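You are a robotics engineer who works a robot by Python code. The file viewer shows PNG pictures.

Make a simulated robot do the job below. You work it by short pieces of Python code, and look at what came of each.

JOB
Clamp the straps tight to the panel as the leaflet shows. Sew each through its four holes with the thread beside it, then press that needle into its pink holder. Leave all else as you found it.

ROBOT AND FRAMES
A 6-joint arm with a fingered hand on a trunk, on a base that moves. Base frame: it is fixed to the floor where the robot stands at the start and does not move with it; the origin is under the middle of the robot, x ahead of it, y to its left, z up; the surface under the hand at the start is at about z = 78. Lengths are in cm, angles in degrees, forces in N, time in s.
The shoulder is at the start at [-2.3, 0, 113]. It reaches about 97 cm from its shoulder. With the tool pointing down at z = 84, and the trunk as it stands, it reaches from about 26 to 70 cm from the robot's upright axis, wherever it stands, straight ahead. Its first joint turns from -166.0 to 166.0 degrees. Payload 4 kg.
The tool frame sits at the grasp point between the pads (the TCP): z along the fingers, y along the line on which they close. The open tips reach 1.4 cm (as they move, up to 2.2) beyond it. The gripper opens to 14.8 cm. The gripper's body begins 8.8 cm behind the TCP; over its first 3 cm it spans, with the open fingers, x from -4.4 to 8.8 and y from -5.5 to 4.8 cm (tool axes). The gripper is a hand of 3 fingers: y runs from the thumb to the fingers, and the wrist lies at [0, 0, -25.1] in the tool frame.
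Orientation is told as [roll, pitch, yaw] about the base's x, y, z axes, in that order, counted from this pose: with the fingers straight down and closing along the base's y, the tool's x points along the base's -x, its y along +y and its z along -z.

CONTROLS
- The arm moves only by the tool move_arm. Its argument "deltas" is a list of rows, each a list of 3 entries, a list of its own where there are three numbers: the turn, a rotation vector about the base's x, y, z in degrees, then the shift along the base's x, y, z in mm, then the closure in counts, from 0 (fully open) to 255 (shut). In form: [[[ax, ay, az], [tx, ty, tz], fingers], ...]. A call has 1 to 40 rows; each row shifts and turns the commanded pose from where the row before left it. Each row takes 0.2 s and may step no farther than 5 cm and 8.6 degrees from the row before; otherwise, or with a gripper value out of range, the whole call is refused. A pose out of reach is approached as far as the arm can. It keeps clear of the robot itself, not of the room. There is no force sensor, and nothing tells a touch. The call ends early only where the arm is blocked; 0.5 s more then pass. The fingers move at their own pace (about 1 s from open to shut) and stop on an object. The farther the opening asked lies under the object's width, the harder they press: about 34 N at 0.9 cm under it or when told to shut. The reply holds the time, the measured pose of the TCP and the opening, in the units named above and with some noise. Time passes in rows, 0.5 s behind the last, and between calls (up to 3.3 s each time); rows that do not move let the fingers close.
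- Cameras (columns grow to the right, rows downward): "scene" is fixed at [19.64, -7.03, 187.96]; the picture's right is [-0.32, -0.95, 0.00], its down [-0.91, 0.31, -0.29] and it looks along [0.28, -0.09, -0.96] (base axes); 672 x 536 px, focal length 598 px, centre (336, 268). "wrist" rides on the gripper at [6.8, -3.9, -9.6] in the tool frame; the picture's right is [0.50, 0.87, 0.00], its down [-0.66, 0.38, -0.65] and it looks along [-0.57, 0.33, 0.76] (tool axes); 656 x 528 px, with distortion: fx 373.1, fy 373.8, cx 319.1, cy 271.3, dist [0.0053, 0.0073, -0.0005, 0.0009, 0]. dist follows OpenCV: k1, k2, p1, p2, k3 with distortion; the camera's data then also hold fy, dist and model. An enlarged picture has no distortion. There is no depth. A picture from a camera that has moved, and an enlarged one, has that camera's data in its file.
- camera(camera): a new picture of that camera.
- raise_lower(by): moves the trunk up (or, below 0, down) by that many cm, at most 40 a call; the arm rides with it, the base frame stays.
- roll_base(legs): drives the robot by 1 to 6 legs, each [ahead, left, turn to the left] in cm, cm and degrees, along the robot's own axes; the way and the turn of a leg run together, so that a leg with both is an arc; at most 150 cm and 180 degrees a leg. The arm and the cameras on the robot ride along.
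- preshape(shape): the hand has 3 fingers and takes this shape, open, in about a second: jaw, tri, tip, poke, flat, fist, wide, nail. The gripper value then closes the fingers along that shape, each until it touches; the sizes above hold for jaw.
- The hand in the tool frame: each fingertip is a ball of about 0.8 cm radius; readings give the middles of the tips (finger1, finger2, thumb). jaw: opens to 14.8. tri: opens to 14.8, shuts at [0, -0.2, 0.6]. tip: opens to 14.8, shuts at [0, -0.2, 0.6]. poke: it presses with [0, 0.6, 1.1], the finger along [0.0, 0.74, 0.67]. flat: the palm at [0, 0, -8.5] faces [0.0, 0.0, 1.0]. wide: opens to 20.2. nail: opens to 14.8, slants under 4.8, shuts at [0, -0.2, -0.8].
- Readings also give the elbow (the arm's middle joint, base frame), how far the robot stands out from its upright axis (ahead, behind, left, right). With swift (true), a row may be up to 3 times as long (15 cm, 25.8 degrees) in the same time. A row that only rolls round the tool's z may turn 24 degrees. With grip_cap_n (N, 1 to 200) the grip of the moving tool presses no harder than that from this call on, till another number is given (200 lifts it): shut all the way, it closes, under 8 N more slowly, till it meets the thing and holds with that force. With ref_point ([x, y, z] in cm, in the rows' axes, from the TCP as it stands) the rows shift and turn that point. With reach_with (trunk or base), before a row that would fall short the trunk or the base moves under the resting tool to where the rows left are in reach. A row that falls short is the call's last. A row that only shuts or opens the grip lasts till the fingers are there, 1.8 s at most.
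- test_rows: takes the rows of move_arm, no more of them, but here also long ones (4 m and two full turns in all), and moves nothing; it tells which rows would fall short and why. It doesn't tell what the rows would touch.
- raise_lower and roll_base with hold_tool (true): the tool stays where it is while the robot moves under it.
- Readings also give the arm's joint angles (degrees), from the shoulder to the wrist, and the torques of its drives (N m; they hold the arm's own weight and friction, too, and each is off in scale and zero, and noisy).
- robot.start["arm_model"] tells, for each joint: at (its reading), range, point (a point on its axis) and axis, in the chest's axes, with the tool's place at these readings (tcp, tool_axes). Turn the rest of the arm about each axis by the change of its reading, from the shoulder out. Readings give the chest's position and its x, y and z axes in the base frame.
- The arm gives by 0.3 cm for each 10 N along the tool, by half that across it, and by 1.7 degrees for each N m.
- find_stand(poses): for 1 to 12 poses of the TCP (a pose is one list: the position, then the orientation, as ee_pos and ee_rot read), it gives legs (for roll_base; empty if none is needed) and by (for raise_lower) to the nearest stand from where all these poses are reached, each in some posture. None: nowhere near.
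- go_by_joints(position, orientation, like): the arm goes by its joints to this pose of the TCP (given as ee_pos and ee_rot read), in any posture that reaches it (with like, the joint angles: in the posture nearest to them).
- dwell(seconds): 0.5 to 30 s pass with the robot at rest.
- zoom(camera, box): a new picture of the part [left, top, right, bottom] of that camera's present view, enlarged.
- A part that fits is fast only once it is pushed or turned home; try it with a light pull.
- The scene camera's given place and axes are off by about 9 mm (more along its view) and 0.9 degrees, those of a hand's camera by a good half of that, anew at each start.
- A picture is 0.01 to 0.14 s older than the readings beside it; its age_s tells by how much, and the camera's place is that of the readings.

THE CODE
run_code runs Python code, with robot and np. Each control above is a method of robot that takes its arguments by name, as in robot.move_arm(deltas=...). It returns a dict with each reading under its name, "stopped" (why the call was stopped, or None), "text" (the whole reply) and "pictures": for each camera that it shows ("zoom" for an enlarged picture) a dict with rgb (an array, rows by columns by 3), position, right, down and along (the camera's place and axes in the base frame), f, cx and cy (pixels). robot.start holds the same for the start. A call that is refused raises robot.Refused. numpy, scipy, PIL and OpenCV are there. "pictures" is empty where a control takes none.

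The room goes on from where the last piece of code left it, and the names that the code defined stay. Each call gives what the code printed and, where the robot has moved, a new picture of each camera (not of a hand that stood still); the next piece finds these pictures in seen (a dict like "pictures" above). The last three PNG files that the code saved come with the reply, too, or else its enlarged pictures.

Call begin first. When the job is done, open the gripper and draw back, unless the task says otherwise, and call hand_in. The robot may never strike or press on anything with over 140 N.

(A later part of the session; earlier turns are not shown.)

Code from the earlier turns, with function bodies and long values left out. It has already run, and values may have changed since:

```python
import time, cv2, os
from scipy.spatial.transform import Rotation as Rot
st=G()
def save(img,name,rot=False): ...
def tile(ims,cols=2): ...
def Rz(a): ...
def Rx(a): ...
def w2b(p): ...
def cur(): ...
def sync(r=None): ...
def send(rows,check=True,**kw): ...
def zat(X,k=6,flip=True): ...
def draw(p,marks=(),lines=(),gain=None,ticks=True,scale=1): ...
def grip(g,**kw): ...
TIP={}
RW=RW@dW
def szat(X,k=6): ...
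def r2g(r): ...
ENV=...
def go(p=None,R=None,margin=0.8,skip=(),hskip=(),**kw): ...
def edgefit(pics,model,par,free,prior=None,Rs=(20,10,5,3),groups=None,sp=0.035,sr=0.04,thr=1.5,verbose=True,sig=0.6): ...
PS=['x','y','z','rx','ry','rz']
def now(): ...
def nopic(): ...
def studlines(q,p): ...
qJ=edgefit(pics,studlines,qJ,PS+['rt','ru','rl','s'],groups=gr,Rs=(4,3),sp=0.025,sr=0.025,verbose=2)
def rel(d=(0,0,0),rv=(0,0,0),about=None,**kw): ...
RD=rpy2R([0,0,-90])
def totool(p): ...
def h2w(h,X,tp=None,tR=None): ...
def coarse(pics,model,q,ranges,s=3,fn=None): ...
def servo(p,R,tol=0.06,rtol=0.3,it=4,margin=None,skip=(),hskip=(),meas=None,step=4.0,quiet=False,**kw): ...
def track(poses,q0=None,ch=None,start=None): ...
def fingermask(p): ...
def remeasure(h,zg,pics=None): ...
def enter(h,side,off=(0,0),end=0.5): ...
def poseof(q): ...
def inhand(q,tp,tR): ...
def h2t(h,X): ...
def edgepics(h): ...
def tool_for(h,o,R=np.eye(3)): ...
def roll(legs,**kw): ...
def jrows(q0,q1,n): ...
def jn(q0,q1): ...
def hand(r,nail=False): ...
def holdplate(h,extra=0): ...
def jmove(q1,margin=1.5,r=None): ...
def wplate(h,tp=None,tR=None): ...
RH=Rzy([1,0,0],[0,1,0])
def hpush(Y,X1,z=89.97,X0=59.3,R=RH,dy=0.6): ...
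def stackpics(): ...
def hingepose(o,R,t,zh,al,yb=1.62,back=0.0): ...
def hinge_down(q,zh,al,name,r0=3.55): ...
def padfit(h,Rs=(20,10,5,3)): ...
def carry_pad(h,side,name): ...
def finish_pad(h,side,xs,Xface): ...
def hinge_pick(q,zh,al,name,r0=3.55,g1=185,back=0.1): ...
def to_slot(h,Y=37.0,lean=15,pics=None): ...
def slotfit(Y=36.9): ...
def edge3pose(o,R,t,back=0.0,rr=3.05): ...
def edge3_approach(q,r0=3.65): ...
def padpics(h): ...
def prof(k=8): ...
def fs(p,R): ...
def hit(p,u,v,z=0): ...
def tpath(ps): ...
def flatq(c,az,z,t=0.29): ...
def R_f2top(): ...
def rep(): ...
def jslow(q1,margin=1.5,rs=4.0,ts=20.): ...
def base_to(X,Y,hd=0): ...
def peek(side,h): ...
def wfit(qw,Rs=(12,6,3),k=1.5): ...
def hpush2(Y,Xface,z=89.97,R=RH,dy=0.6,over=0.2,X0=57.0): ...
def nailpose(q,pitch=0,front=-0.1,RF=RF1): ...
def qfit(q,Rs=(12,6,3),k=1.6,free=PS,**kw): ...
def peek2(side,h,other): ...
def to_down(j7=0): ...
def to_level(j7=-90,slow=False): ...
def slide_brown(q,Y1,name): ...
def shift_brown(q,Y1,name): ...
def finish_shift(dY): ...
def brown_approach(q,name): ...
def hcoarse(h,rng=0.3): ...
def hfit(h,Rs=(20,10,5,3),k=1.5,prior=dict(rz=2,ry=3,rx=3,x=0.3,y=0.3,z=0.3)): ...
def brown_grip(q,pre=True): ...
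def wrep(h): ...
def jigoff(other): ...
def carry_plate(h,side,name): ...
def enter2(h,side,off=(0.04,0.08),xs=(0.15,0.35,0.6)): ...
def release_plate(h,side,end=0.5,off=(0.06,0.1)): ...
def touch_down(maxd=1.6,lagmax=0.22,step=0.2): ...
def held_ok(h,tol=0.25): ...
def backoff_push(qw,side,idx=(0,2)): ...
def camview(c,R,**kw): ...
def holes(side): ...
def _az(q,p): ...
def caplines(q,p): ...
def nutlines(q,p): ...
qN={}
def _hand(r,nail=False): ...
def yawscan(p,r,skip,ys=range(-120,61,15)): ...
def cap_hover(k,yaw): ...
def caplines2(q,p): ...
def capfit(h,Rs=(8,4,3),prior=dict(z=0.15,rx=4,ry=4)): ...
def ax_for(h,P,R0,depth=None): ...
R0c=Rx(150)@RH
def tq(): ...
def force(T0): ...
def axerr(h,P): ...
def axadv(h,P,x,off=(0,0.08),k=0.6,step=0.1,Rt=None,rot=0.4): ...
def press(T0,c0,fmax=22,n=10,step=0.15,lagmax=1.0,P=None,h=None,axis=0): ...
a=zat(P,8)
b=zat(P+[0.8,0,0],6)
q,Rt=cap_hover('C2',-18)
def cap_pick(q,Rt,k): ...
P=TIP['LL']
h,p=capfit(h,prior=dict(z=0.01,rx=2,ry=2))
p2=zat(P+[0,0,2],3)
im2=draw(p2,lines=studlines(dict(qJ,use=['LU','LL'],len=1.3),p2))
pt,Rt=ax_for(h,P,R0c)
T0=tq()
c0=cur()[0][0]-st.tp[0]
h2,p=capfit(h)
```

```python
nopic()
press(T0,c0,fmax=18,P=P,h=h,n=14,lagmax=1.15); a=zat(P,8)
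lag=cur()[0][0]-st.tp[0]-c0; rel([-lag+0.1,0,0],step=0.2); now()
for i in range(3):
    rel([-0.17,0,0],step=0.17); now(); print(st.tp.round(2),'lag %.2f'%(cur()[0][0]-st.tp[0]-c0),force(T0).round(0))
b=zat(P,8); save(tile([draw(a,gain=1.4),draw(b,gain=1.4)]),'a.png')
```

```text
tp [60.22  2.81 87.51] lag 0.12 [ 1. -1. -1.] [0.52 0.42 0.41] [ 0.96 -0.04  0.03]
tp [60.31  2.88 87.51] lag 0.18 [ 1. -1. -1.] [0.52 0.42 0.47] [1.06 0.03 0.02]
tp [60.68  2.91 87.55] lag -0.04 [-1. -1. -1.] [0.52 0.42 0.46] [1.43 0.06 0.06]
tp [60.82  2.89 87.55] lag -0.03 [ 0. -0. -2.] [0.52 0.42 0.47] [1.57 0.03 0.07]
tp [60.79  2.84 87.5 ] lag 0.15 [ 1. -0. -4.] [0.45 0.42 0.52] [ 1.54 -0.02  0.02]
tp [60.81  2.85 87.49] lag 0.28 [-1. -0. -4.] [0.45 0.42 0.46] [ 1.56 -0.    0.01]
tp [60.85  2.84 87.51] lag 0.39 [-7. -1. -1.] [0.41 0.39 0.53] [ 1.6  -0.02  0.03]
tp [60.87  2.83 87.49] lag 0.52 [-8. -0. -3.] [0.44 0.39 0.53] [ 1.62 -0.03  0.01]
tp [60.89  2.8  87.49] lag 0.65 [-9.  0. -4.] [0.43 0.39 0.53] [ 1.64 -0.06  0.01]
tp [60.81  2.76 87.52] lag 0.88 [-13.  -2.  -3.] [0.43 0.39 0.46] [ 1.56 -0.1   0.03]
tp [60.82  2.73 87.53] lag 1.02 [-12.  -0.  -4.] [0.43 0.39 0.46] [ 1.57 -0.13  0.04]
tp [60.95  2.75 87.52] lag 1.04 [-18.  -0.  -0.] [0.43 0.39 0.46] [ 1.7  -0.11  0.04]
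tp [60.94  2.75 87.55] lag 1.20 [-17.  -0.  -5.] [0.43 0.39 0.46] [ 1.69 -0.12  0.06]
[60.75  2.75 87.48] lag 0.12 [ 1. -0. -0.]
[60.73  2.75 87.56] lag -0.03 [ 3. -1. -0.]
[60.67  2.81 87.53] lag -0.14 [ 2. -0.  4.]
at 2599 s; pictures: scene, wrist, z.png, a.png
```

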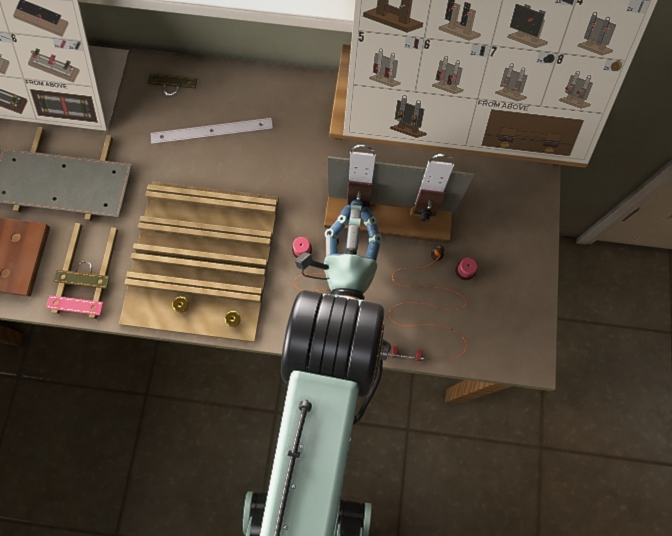

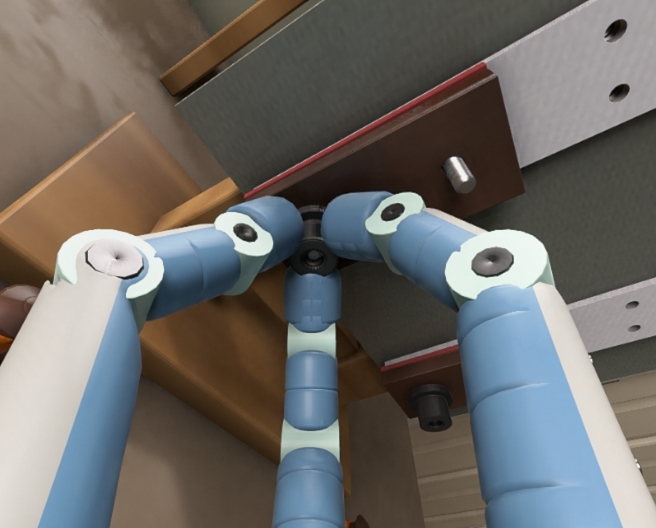

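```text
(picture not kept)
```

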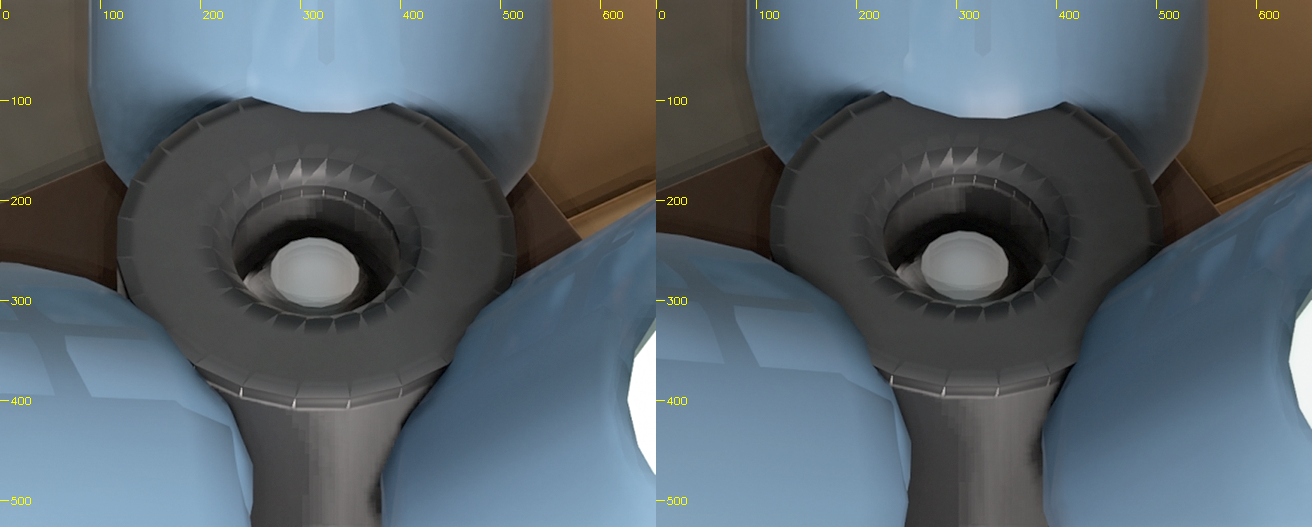

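```python
nopic()
rel([0.25,0,0],step=0.15); grip(200,grip_cap_n=15); robot.dwell(seconds=0.7); now(); print(st.tips.tolist()); st.held=None
rel([-3.5,0,0],step=0.7); now(); ENV['capL']=(np.array([60.8,1.55,86.4]),np.array([62.5,3.75,88.6]))
def capview(P):
    pt=P+[-2.3-1.7,0.0,0.08]; go(pt,R0c,quiet=True,margin=0.5); servo(pt,R0c,tol=0.08,it=2,quiet=True); return zat(P,10)
def cap_press(P,fmax=24):
    grip(250,grip_cap_n=25); tipw=R0c@np.array([1.15*0.866,1.15*0.5,1.55]); pt=P+[-0.25,0.03,0.08]-tipw
    go(pt+[-2,0,0],R0c,quiet=True,margin=0.5); servo(pt+[-0.5,0,0],R0c,tol=0.07,it=3,step=0.5,quiet=True); T0=tq(); c0=cur()[0][0]-st.tp[0]
    press(T0,c0,fmax=fmax,n=10,step=0.25,lagmax=1.4); rel([-4,0,0],step=0.7); grip(200); now()
V=[capview(TIP['LL']),capview(TIP['RL'])]
cap_press(TIP['RL']); V.append(capview(TIP['RL'])); cap_press(TIP['LL']); V.append(capview(TIP['LL']))
save(tile([draw(V[i],gain=1.4) for i in(0,1,3,2)]),'a.png')
```

```text
[[2.08, 1.18, 0.59], [-2.15, 1.18, 0.59], [-0.01, -2.42, 0.62]]
tp [59.07 -9.28 86.38] lag -0.11 [ 0. -0. -0.] [0.51 0.63 0.64] 
tp [59.27 -9.48 86.43] lag -0.07 [-4. -1.  1.] [0.51 0.63 0.64] 
tp [59.33 -9.44 86.5 ] lag 0.12 [-7.  1.  2.] [0.47 0.63 0.64] 
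tp [59.3  -9.43 86.53] lag 0.40 [-10.   0.   2.] [0.62 0.63 0.64] 
tp [59.33 -9.35 86.48] lag 0.63 [-15.   0.   3.] [0.5  0.63 0.64] 
tp [59.32 -9.38 86.52] lag 0.88 [-17.   0.   1.] [0.41 0.63 0.64] 
tp [59.32 -9.41 86.57] lag 1.13 [-18.  -1.  -2.] [0.68 0.63 0.64] 
STOPPED/SHORT: None 1.581011358981469
t: 2634.5
ee_pos: [49.29, -34.5, 86.7]
ee_rot: [91.0, 60.2, -115.0]
grip_width: 0.14
shape: jaw
fingertips: [[0.7, 0.59, 0.5], [-0.83, 0.5, 0.63], [0.0, -0.91, 0.64]]
joint angles: [20.8, 65.7, 0.0, 105.0, -18.6, -88.8, 63.5]
joint torques: [-3.6, -29.4, -0.21, -8.79, -0.26, -0.23, -0.07]
elbow: [24.41, -18.44, 120.62]
joints allow a turn about the tool's z of: [100.0, -230.0]
trunk travel left (down, up): [-27.9, 3.8]
robot x, y, heading: [-0.04, 5.61, -23.8]
stands out: [63.3, 27.7, 35.7, 26.0]
chest position: [-5.27, 8.14, 113.38]
chest axes: [[0.9076, -0.4007, -0.125], [0.4039, 0.9148, 0.0], [0.1143, -0.0504, 0.9922]]
Traceback (most recent call last):
  File "code39", line 12, in rel
    kw.setdefault('quiet',True); return mv(p+d,Q@R,**kw)
                                        ~~^^^^^^^^^^^^^^
  File "code12", line 3, in mv
    return move(None if pW is None else w2b(pW), None if RWt is None else RW@RWt, **kw)
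  File "code6", line 18, in move
    r=send(rows_to(st.p,st.R,p,R,g,step,astep,n),**kw)
  File "code18", line 19, in send
    raise RuntimeError('stopped')
RuntimeError: stopped
at 2635 s; pictures: scene, wrist, z.png
```

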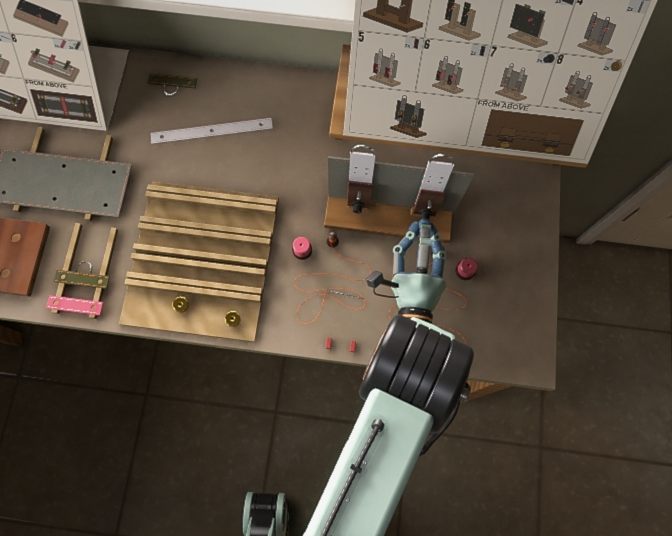

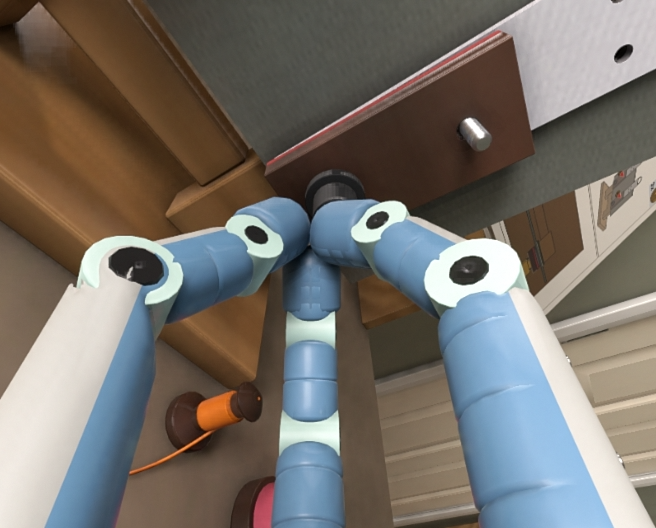

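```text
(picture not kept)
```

```python
nopic()
r=robot.move_arm(deltas=[[[0,0,0],list(map(float,RW@[-7,0,0])),250]]*8); sync(r); now(); st.p=w2b(st.tp); grip(200)
V.append(capview(TIP['RL']))
def cap_press(P,fmax=20):
    grip(250,grip_cap_n=25); tipw=R0c@np.array([1.15*0.866,1.15*0.5,1.55]); pt=P+[-0.25,0.03,0.08]-tipw
    go(pt+[-2,0,0],R0c,quiet=True,margin=0.5); servo(pt+[-0.5,0,0],R0c,tol=0.07,it=3,step=0.5,quiet=True); T0=tq(); c0=cur()[0][0]-st.tp[0]
    press(T0,c0,fmax=fmax,n=10,step=0.25,lagmax=0.85); rel([-4,0,0],step=0.7); grip(200); now()
cap_press(TIP['LL']); V.append(capview(TIP['LL']))
save(tile([draw(V[i],gain=1.4) for i in(0,1,3,2)]),'a.png')
```

```text
tp [59.03  2.72 86.35] lag 0.15 [ 2. -0. -2.] [0.61 0.57 0.59] 
tp [59.32  2.69 86.44] lag 0.10 [-1.  0. -1.] [0.61 0.57 0.59] 
tp [59.28  2.79 86.45] lag 0.39 [-6. -1. -0.] [0.55 0.57 0.59] 
tp [59.42  2.75 86.43] lag 0.50 [-6.  0. -1.] [0.47 0.57 0.59] 
tp [59.46  2.74 86.47] lag 0.72 [-13.   0.  -0.] [0.47 0.57 0.59] 
tp [59.44  2.78 86.46] lag 0.98 [-15.  -1.  -2.] [0.47 0.57 0.59]
at 2669 s; pictures: scene, wrist, z.png, a.png
```

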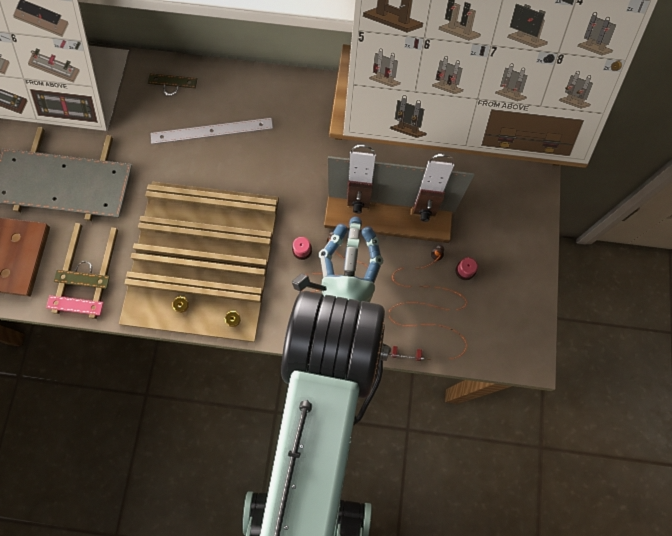

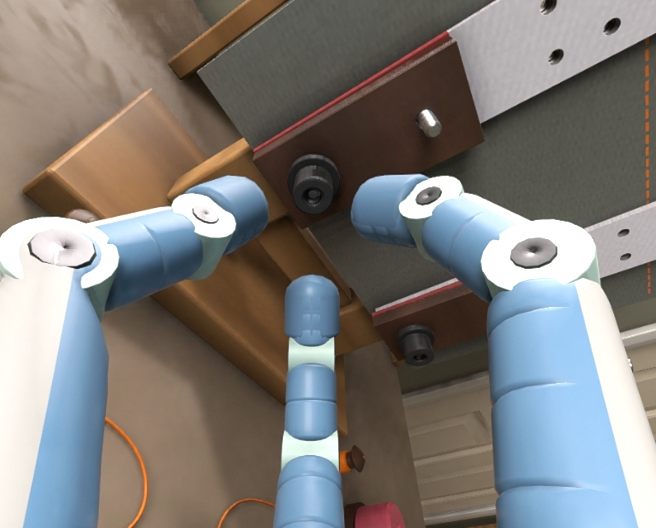

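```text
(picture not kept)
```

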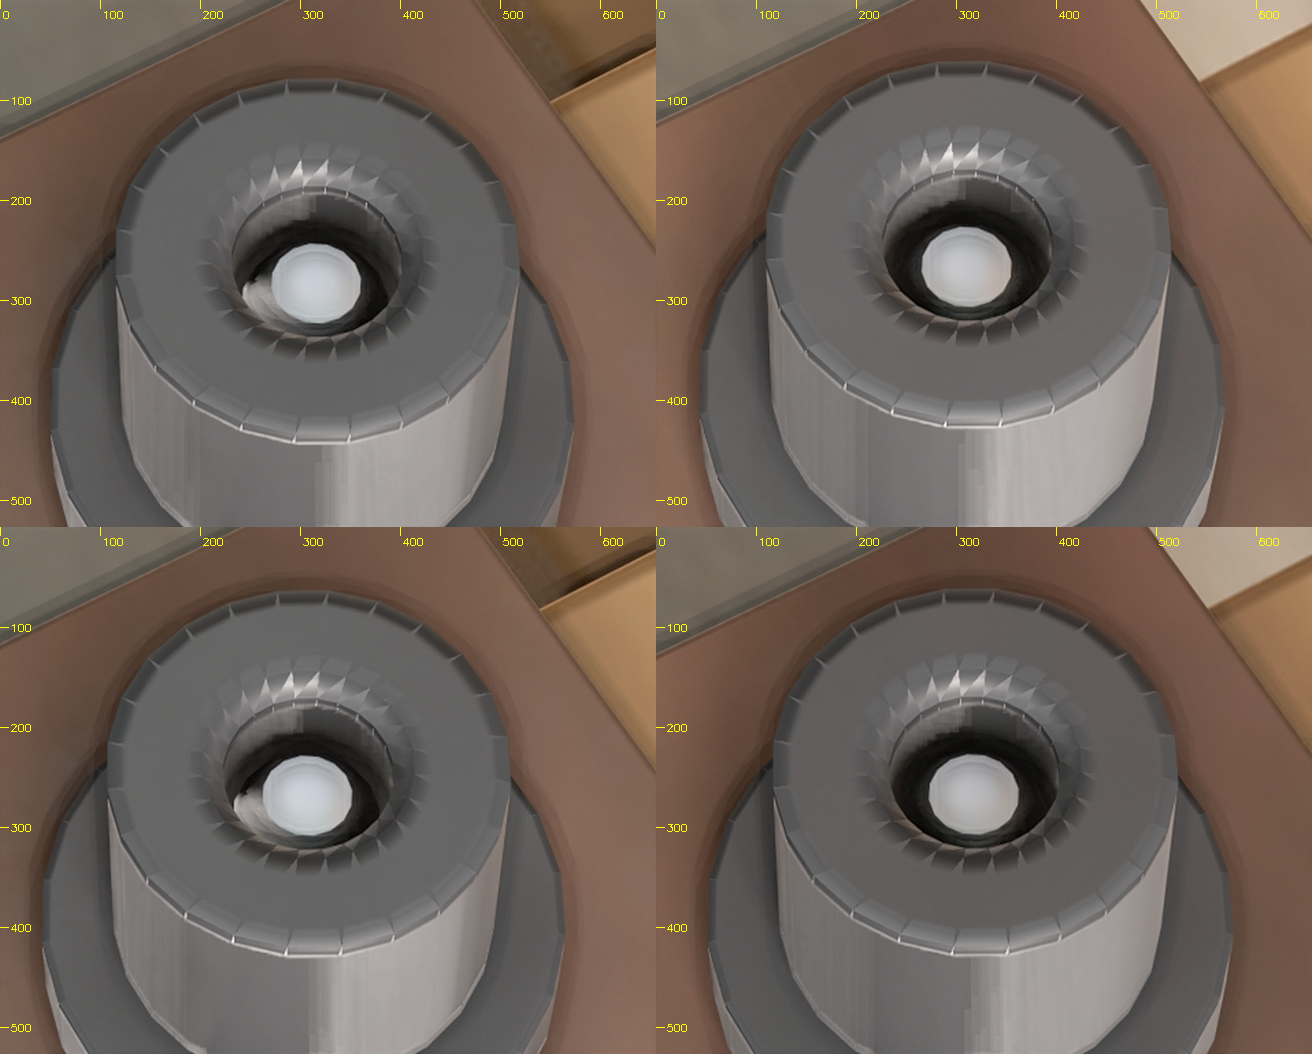

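```python
nopic()
for k in qN: qN[k].update(r=1.36,h=1.12,rh=0.38,z=80.3)
for k in('N1','N2'): print(k,yawscan([qN[k]['x'],qN[k]['y'],80.58],2.55,(k,'rack','table'),range(-60,61,15)))
def nut_hover(k,yaw):
    q=qN[k]; Rt=Rz(yaw)@RD; pt=np.array([q['x'],q['y'],80.55]); grip(r2g(2.6))
    go(pt+[0,0,10],Rt,quiet=True); servo(pt+[0,0,2.3],Rt,tol=0.08,it=3,step=2)
    p=fingermask(zat(poseof(q)[0]-[0,0,0.5],4.5)); q=edgefit([p],nutlines,dict(q,id='c%f'%time.time()),['x','y','z','rz'],Rs=(20,12,5,3),prior=dict(z=0.05))
    save(draw(p,lines=nutlines(q,p),gain=1.0),'a.png'); print(st.tips.tolist()); return q,Rt
to_down(0); q,Rt=nut_hover('N2',0)
```

```text
N1 [(-60, (-1.2, 'rails')), (-45, (-1.1, 'rails')), (-30, (-0.83, 'rails')), (-15, (-0.52, 'rails')), (0, (-0.03, 'rails')), (15, (-0.52, 'rails')), (30, (-0.83, 'rails')), (45, (-1.1, 'rails')), (60, (-1.2, 'rails'))]
N2 [(-60, (-0.25, 'rails')), (-45, (-0.16, 'rails')), (-30, (0.13, 'rails')), (-15, (0.63, 'rails')), (0, (1.29, 'rails')), (15, (0.63, 'rails')), (30, (0.13, 'rails')), (45, (-0.16, 'rails')), (60, (-0.25, 'rails'))]
t 2674.9 W [ 54.88   7.52 104.12] [ 82.9  60.9 -94.3] w 3.01 J [-1, 32, 133, 1, -79, 61]
t 2678.0 W [ 43.46   6.75 104.59] [  16.1    9.8 -117. ] w 3.01 J [1, 6, 119, 1, 29, 29]
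t 2680.0 W [ 36.08   6.46 101.56] [  0.2  -0.1 -87.8] w 3.01 J [0, 8, 119, 0, 45, 0]
servo 3 at [40.39 22.62 82.79] err [-0.05  0.01  0.06] [ 0.03  0.27 -0.28] w 3.3
x=40.324(0.003) y=22.621(0.006) z=80.340(0.012) rz=20.249(0.288) | n [122] med [0.7]
[[2.2, 1.34, 0.57], [-2.2, 1.29, 0.57], [-0.03, -2.63, 0.66]]
at 2688 s; pictures: scene, wrist, z.png, a.png
```

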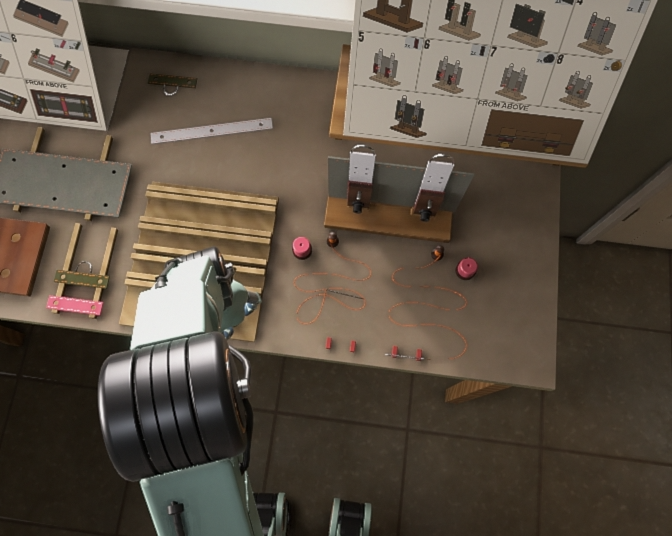

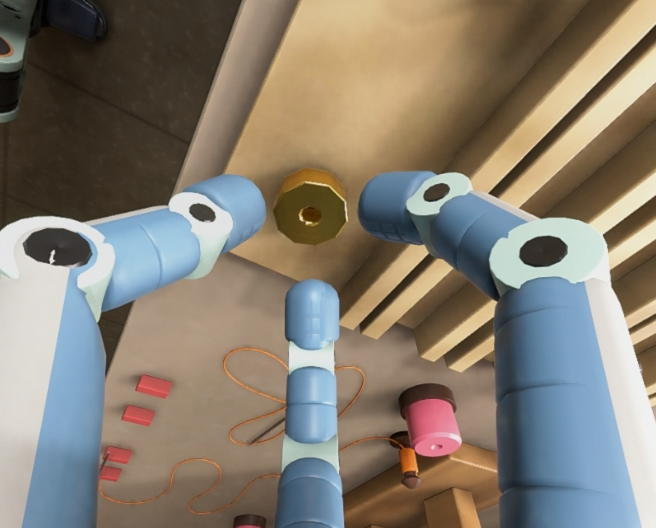

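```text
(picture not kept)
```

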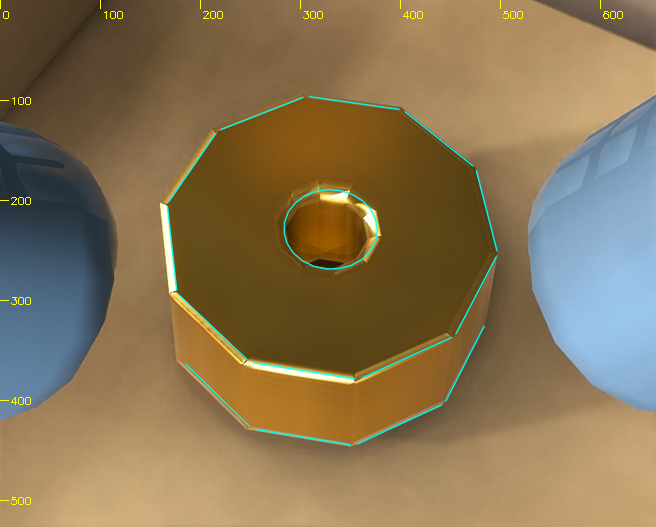

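```python
nopic()
def nutfit(h,Rs=(12,6,3),prior=dict(z=0.05,rx=2,ry=2),rzs=None,verbose=True):
    p=fingermask(totool(zat(h2w(h,[0,0,-0.5]),4.5))); h=dict(h,id='c%f'%time.time()); a=np.arange(-0.15,0.151,0.05)
    h=coarse([p],nutlines,h,dict(x=a,y=a,rz=np.arange(-18,18,4.5) if rzs is None else rzs),2); h['id']+='b'
    h=edgefit([p],nutlines,h,PS,Rs=Rs,prior=prior,verbose=verbose)
    if verbose: print('top',h2t(h,[0,0,0]).round(2),'bottom',h2t(h,[0,0,-1.5]).round(2),'tips',st.tips.tolist())
    return h,p
def nut_pick(q,Rt,k):
    pt=np.array([q['x'],q['y'],80.53]); servo(pt+[0,0,1.3],Rt,tol=0.06,it=2,step=0.5); servo(pt,Rt,tol=0.06,it=3,step=0.4)
    grip(235,grip_cap_n=10); robot.dwell(seconds=0.7); now(); h=inhand(q,st.tp,st.tR)
    rel([0,0,3],step=0.6); now(); h,p=nutfit(h,prior=dict(z=0.1,rx=3,ry=3)); save(draw(p,lines=nutlines(h,p)),'b.png'); ENV.pop(k); return h
h=nut_pick(q,Rt,'N2')
```

```text
servo 2 at [40.34 22.47 81.78] err [-0.01  0.15  0.05] [ 0.05 -0.1   0.15] w 3.3
servo 3 at [40.22 22.55 80.62] err [ 0.1   0.07 -0.09] [ 0.06  0.37 -0.27] w 3.3
x=0.051(0.005) y=0.046(0.009) z=-0.193(0.014) rx=-1.060(0.230) ry=-0.654(0.280) rz=0.849(0.406) | n [82] med [0.8]
top [0.05 0.05 0.19] bottom [0.03 0.07 1.69] tips [[1.52, 1.01, 0.54], [-1.61, 0.93, 0.58], [-0.01, -1.84, 0.58]]
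at 2705 s; pictures: scene, wrist, z.png, b.png
```

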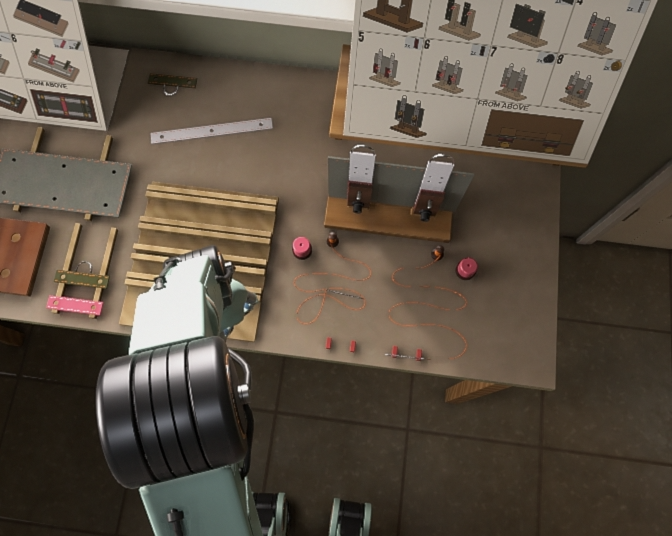

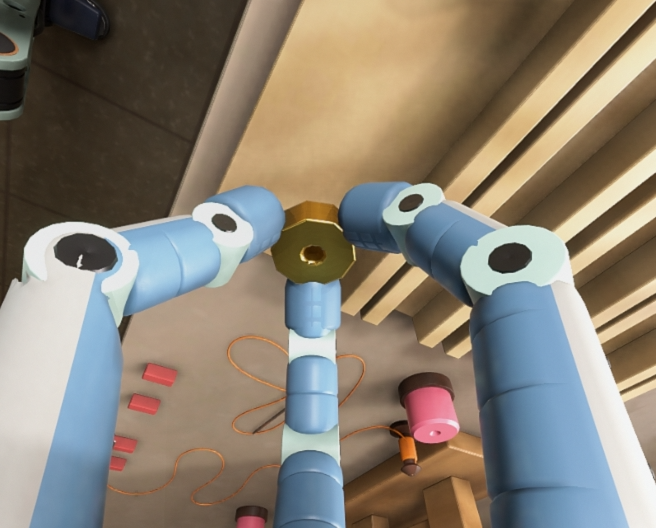

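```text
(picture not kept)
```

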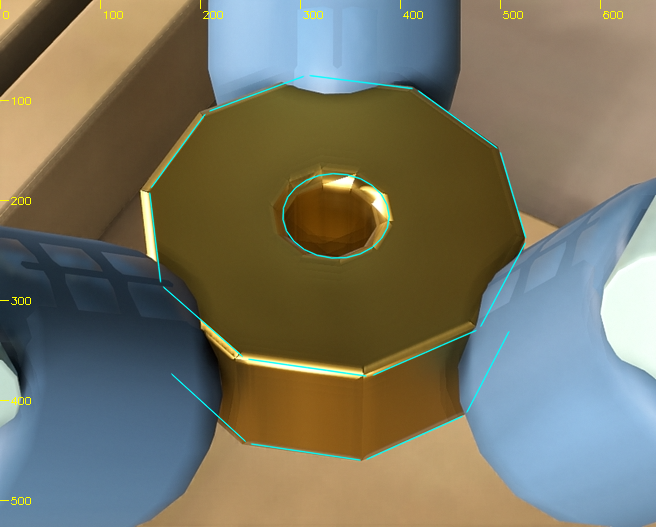

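```python
nopic()
def nut_to_stud(h,P):
    st.held=np.array([[0.0,0.0,0.9,0.85]]); rel([0,0,15],step=3); to_level(-90,slow=True)
    R0n=Rx(-72)@RH; h=dict(h); hh=dict(h,h=1.5,rx=h['rx']*0.5,ry=h['ry']*0.5)
    pt,Rt=ax_for(hh,P+[-2.5,0,0],R0n); track([(pt+[-3,0,5],Rt),(pt,Rt)])
    go(pt+[-3,0,5],Rt,quiet=True,step=3); servo(pt,Rt,tol=0.08,margin=0.5,step=1.5,it=3); h,p=nutfit(h,rzs=[0]); hh=dict(h,h=1.5,rx=h['rx']*0.5,ry=h['ry']*0.5)
    p2=zat(P,5); im2=draw(p2,lines=studlines(dict(qJ,use=['LU','RU'],len=1.3),p2))
    pt,Rt=ax_for(hh,P,R0n); print(axadv(hh,P,-0.9,step=0.4,Rt=Rt,rot=0.8))
    for i in range(5):
        e=axadv(hh,P,-0.15,Rt=Rt,step=0.2); print(e)
        if max(abs(e[1:]))<0.06 and e[0]>-0.3: break
    T0=tq(); c0=cur()[0][0]-st.tp[0]
    for x in(0.1,0.25,0.4,0.55,0.7,0.85):
        e=axadv(hh,P,x,k=0.4); lag=cur()[0][0]-st.tp[0]-c0; print(e.round(2),'lag %.2f'%lag,force(T0).round(0))
        if lag>0.28: break
    h2,p=nutfit(h,rzs=[0]); save(tile([draw(p,lines=nutlines(h2,p)),draw(szat(P,10)),im2]),'a.png'); return h,hh,T0,c0
P=TIP['RU']; h,hh,T0,c0=nut_to_stud(h,P); print(st.last['joint angles'])
```

```text
t 2714.6 W [ 42.37   6.69 104.77] [ 14.1  -8.9 -56.2] w 2.12 J [0, 5, 119, 0, 32, -33]
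t 2719.8 W [ 53.78   7.31 103.49] [ -0.6 -85.5   2.2] w 2.1 J [0, 32, 135, 1, -80, -90]
  q [  24.   47.  125.  -21.  -90. -159.] min|j6| 81  limit margin 12  minJ2 33 err 0.00
  q [  22.   55.  116.  -19.  -90. -159.] min|j6| 90  limit margin 13  minJ2 51 err 0.00
servo 1 at [56.96 -9.31 92.52] err [-0.07 -0.02  0.  ] [ 0.09 -0.12 -0.16] w 2.18
x=0.096(0.005) y=-0.035(0.009) z=-0.156(0.013) rx=-0.603(0.181) ry=0.327(0.291) rz=3.112(0.384) | n [85] med [0.8]
top [-0.04  0.1   0.16] bottom [-0.05  0.09  1.66] tips [[1.62, 0.84, 0.63], [-1.68, 1.02, 0.64], [0.08, -1.77, 0.48]]
[-0.997  0.094 -0.016]
[-0.363  0.002 -0.129]
[0.021 0.057 0.09 ]
[-0.216 -0.015 -0.041]
[ 0.08  0.04 -0.07] lag 0.02 [-3.  0.  2.]
[ 0.27  0.01 -0.09] lag -0.00 [-1. -0.  1.]
[0.38 0.08 0.04] lag 0.02 [-1.  0. -0.]
[ 0.59 -0.12 -0.13] lag -0.02 [-3.  1.  1.]
[ 0.74 -0.03  0.04] lag -0.06 [-0. -0. -0.]
[ 0.74 -0.03  0.04] lag 0.05 [-2. -0.  1.]
x=0.083(0.005) y=-0.043(0.010) z=-0.160(0.015) rx=-0.713(0.192) ry=0.035(0.271) rz=2.250(0.401) | n [92] med [1.0]
top [-0.04  0.08  0.16] bottom [-0.06  0.08  1.66] tips [[1.5, 1.02, 0.64], [-1.65, 1.05, 0.63], [0.11, -1.77, 0.5]]
[21.0, 55.8, 0.0, 110.8, -18.6, -84.2, -157.6]
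at 2743 s; pictures: scene, wrist, z.png, a.png
```

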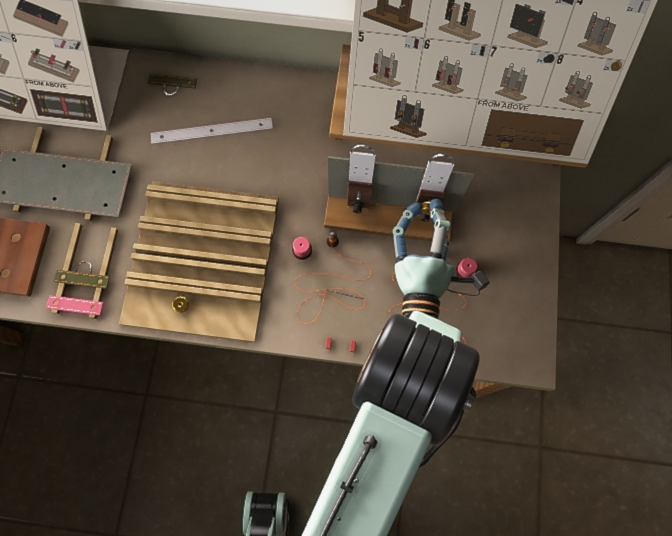

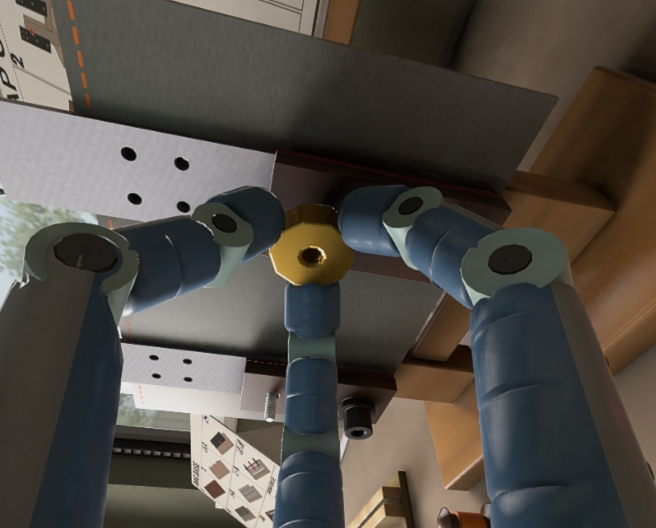

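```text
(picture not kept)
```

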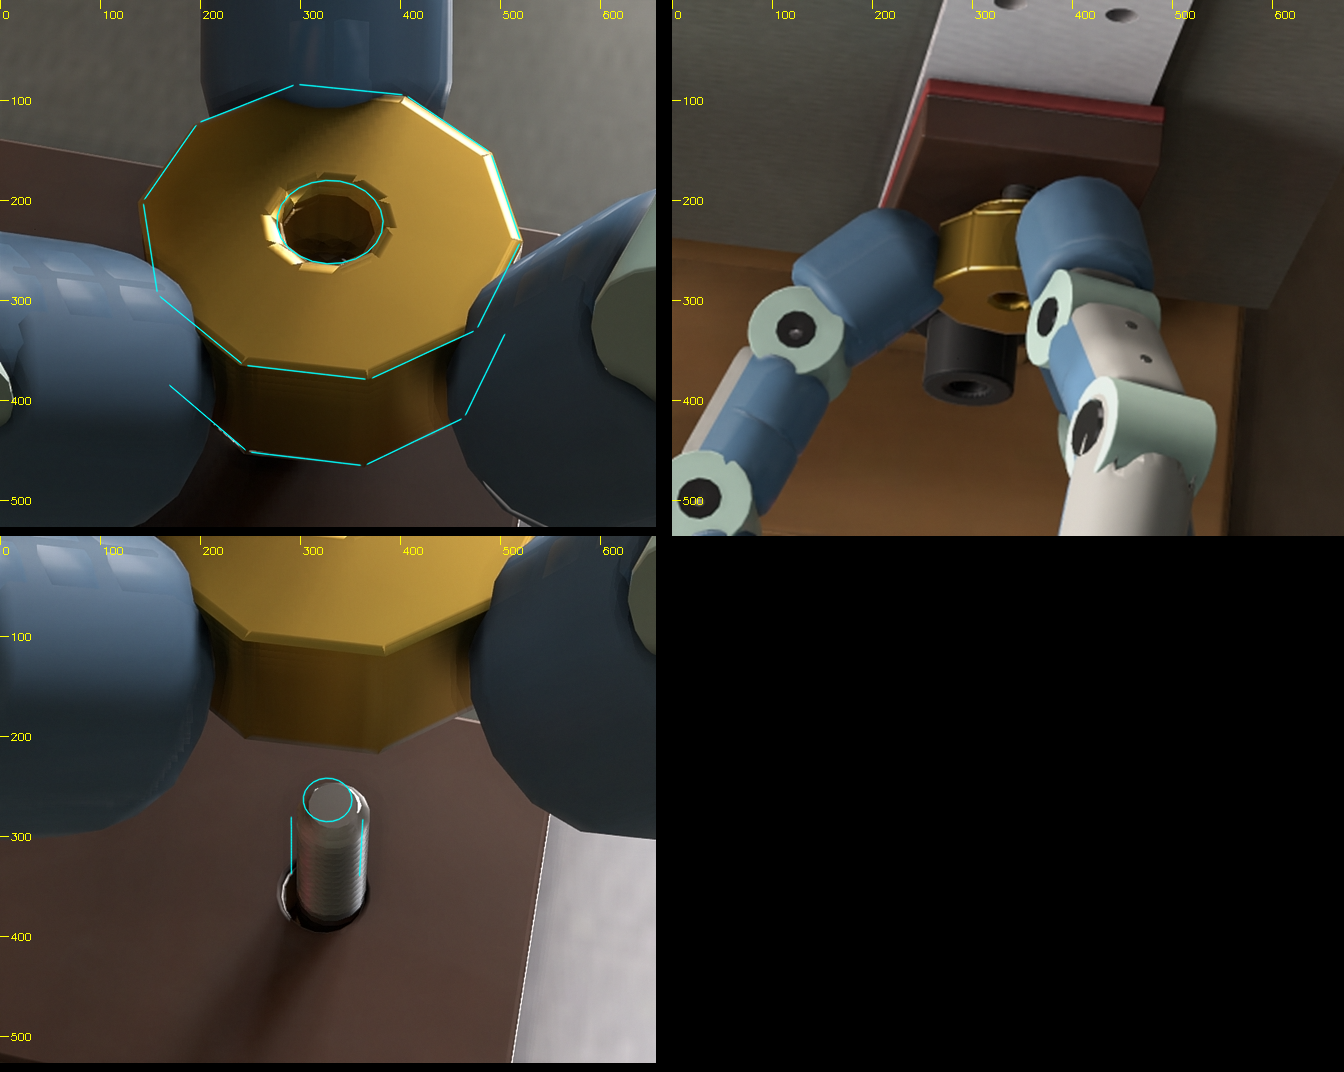

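```python
nopic()
press(T0,c0,fmax=6,P=P,h=hh,n=6,step=0.12,lagmax=0.28); h2,p=nutfit(h,rzs=[0],prior=dict(z=0.1,rx=2,ry=2)); save(tile([draw(p,lines=nutlines(h2,p)),draw(szat(P,10))]),'a.png')
```

```text
tp [60.32 -9.33 92.61] lag 0.02 [-0.  0.  0.] [0.64 0.63 0.64] [0.89 0.09 0.06]
tp [60.5  -9.44 92.67] lag -0.05 [-0.  0. -2.] [0.62 0.58 0.64] [ 1.08 -0.03  0.12]
tp [60.54 -9.42 92.66] lag 0.04 [-2. -0. -1.] [0.62 0.58 0.64] [ 1.11 -0.01  0.11]
tp [60.61 -9.4  92.62] lag 0.09 [-5. -0. -1.] [0.62 0.58 0.64] [1.18 0.02 0.07]
tp [60.63 -9.4  92.62] lag 0.19 [-4. -0. -2.] [0.62 0.58 0.64] [1.2  0.02 0.07]
tp [60.65 -9.43 92.65] lag 0.29 [-7.  1. -3.] [0.64 0.53 0.61] [ 1.22 -0.01  0.09]
x=0.190(0.004) y=-0.009(0.007) z=-0.132(0.011) rx=-1.220(0.164) ry=-1.543(0.238) rz=3.137(0.322) | n [94] med [0.5]
top [-0.01  0.19  0.13] bottom [-0.02  0.23  1.63] tips [[1.54, 0.97, 0.64], [-1.69, 1.05, 0.53], [-0.01, -1.68, 0.61]]
at 2755 s; pictures: scene, wrist, z.png, a.png
```

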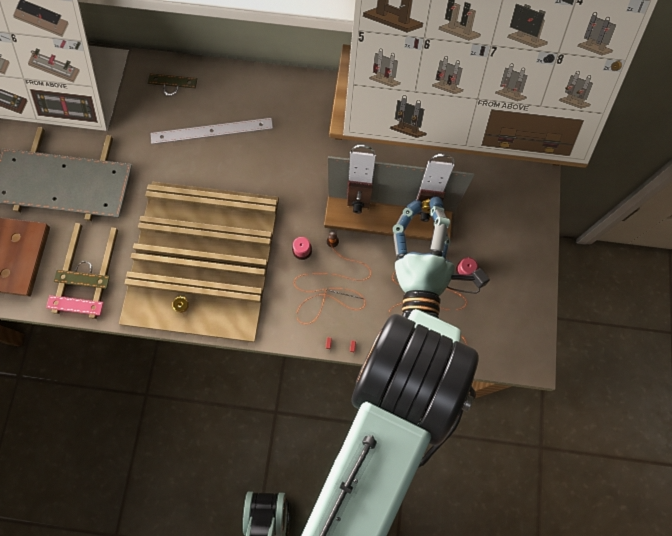

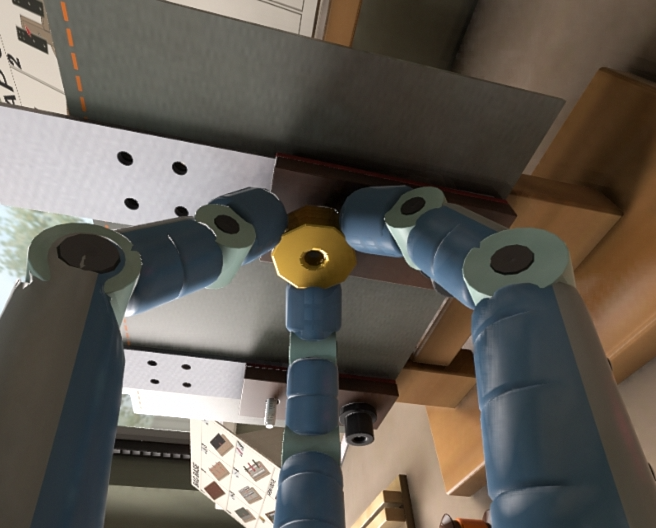

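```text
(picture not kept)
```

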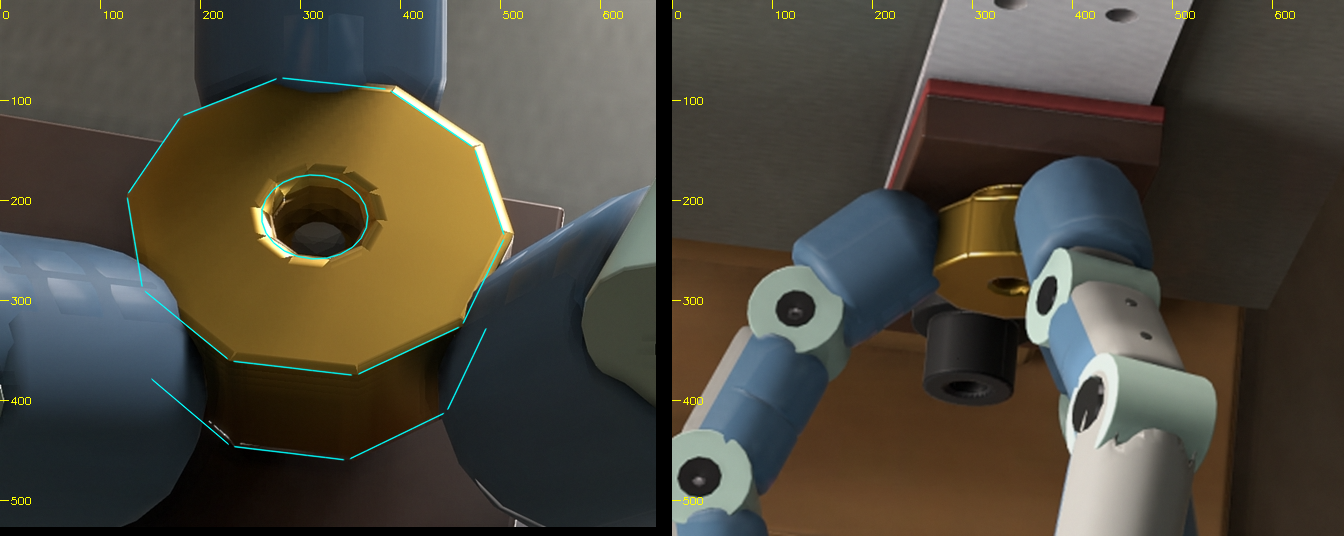

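```python
nopic()
def turn(deg,P,hh,dx=0.0,k=0.4,off=(0,0.08)):
    e=axerr(hh,P)-np.r_[0,off]
    rel([dx,-k*e[1],-k*e[2]],[deg,0,0],about=h2w(hh,[0,0,-0.7]),astep=7); now()
def turnlog(h,c0,T0,P,hh):
    h2,p=nutfit(h,prior=dict(z=0.1,rx=2,ry=2),verbose=False,rzs=np.arange(-16,16.1,4))
    print('j7 %.0f tq7 %.2f'%(st.last['joint angles'][6],st.last['joint torques'][6]),'e',axerr(hh,P).round(2),'nut x %.2f'%(h2w(h2,[0,0,-1.5])[0]-P[0]),'rz %.1f'%h2['rz'],'lag %.2f'%(cur()[0][0]-st.tp[0]-c0),force(T0).round(0),'rollerr %.1f'%Rot.from_matrix(cur()[1]@st.tR.T).as_rotvec(degrees=True)[0]); return h2,p
h2,p=turnlog(h,c0,T0,P,hh)
for i in range(8):
    if st.last['joint angles'][6]>125: break
    turn(40,P,hh,dx=0.01); h2,p=turnlog(h2,c0,T0,P,hh)
    if abs(st.last['joint torques'][6])>0.6: break
save(tile([draw(p,lines=nutlines(h2,p)),draw(szat(P,10))]),'a.png')
```

```text
j7 -157 tq7 -0.10 e [ 1.22 -0.01  0.09] nut x 1.19 rz 3.1 lag 0.29 [-7.  1. -3.] rollerr 0.3
j7 -117 tq7 -0.01 e [ 1.22 -0.05  0.03] nut x 1.05 rz 3.7 lag 0.30 [-7.  1. -4.] rollerr -0.1
j7 -77 tq7 -0.12 e [1.15 0.   0.11] nut x 0.92 rz 4.0 lag 0.38 [-6.  1. -4.] rollerr 0.1
j7 -37 tq7 -0.12 e [1.27 0.09 0.07] nut x 1.02 rz 3.1 lag 0.27 [-6.  0. -1.] rollerr -0.0
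j7 3 tq7 -0.05 e [1.25 0.09 0.12] nut x 0.99 rz 3.7 lag 0.30 [-6.  2. -2.] rollerr 0.3
j7 43 tq7 -0.14 e [ 1.32 -0.03  0.05] nut x 1.04 rz 3.8 lag 0.25 [-4.  1. -2.] rollerr 0.1
j7 83 tq7 -0.05 e [ 1.32 -0.08  0.13] nut x 1.06 rz 3.0 lag 0.25 [-8.  2. -0.] rollerr 0.0
j7 123 tq7 -0.08 e [ 1.32 -0.02  0.07] nut x 1.03 rz 3.9 lag 0.26 [-6.  0. -1.] rollerr -0.1
j7 163 tq7 -0.04 e [ 1.25 -0.05  0.16] nut x 0.97 rz 3.4 lag 0.35 [-5.  0.  2.] rollerr -0.2
at 2794 s; pictures: scene, wrist, z.png, a.png
```

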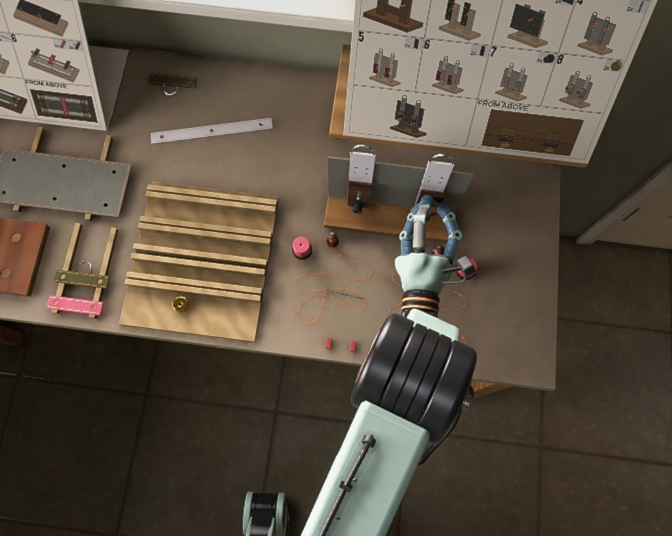

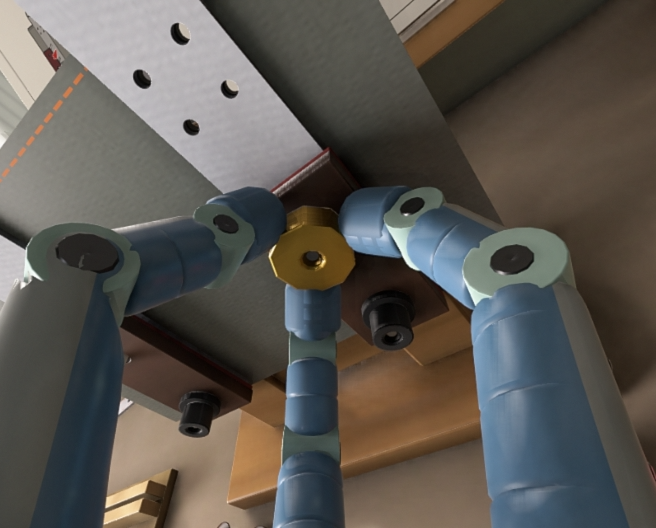

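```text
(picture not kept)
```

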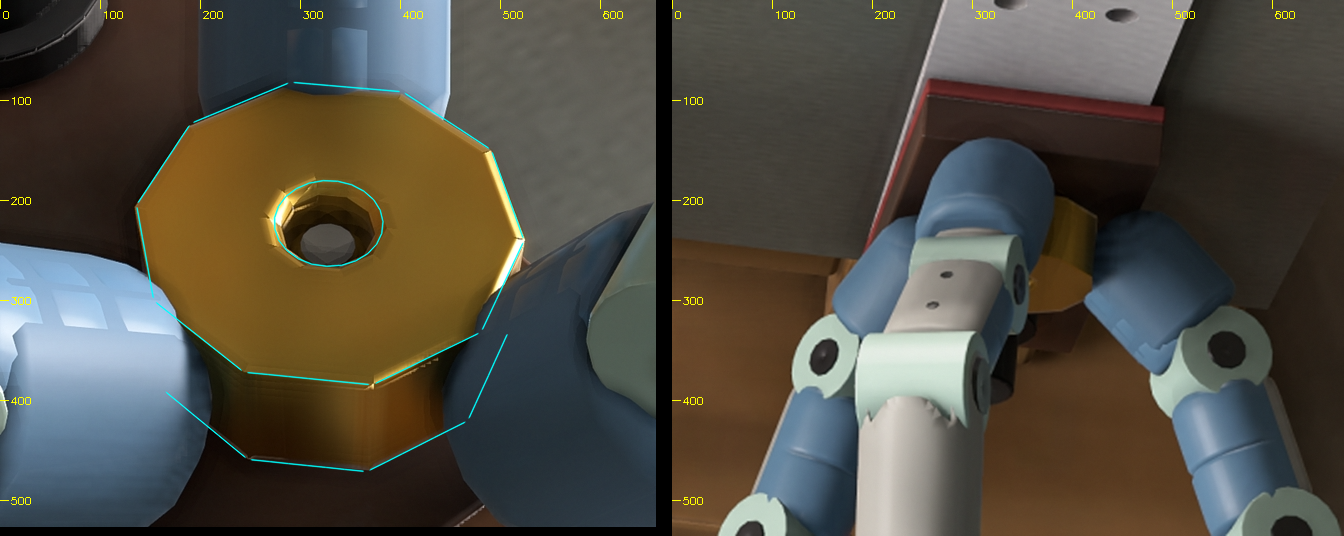

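```python
nopic()
Pn=P+[0,0,0.08]
def recentre(P,x,tol=0.05,it=3,Rt=None):
    # put the tool axis on the stud axis, TCP at X=x
    for i in range(it):
        z=st.tR[:,2]; v=np.cross(z,[1,0,0]); c=st.tp+st.tR@[0,0.06,0.8]; d=np.array([x-st.tp[0],P[1]-c[1],P[2]+0.08-c[2]])
        if np.abs(d).max()<tol and np.linalg.norm(v)<0.008: break
        rel(d*0.7,np.degrees(v)*0.6,about=c,step=0.2); now()
    print('centred',d.round(2),np.degrees(v).round(1))
def unwind(P,x):
    grip(200,grip_cap_n=15); robot.dwell(seconds=0.5); now(); rel([-0.7-(cur()[0][0]-st.tp[0]-c0),0,0],step=0.3); now()
    a=st.last['joint angles'][6]; n=int(np.ceil((a+160)/20)); rows=[[list(map(float,st.R[:,2]*(-160-a)/n)),[0,0,0],int(st.g)]]*n
    send(rows); now(); recentre(P,x)
rel([-0.55,0,0],step=0.2); now(); print('pull test',axerr(hh,P).round(2),'lag %.2f'%(cur()[0][0]-st.tp[0]-c0),force(T0).round(0)); a=zat(P,10)
rel([0.2,0,0],step=0.2); now(); st.held=None
unwind(P,60.55); b=zat(P,10); c=zat(P+[0.5,0,0],4.5); print(st.last['joint angles'])
save(tile([draw(a),draw(b),draw(c),draw(szat(P,10))]),'a.png')
```

```text
pull test [ 1.18 -0.04  0.  ] lag -0.14 [1. 0. 3.]
centred [-0.    0.01 -0.  ] [ 0.  -0.1 -0. ]
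[20.8, 56.2, 0.0, 110.1, -18.7, -84.3, -159.7]
at 2812 s; pictures: scene, wrist, z.png, a.png
```

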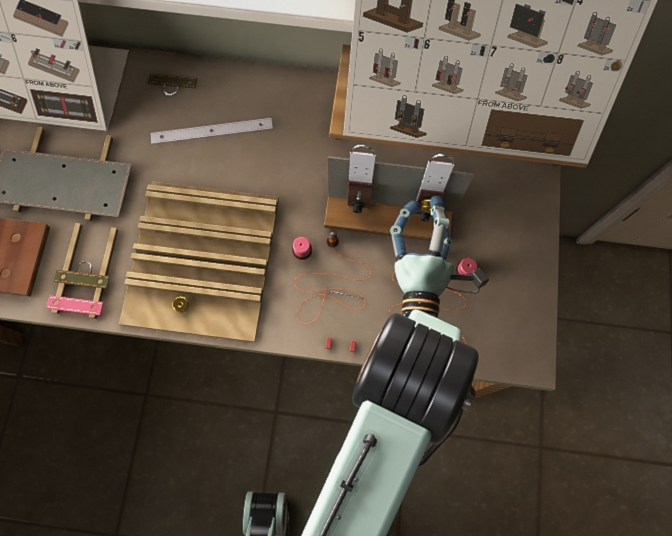

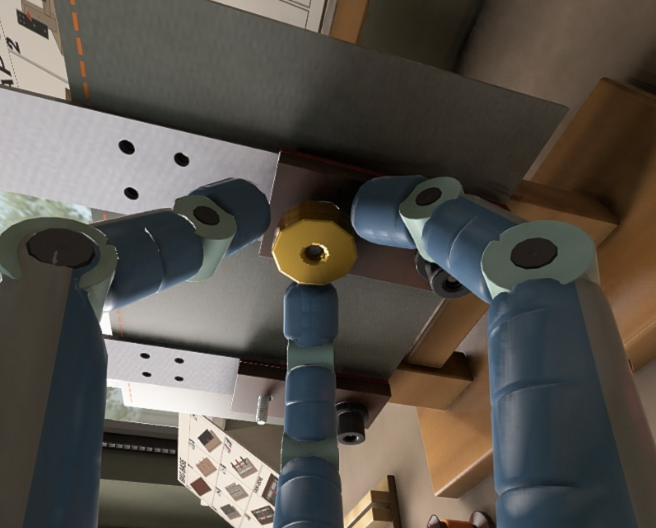

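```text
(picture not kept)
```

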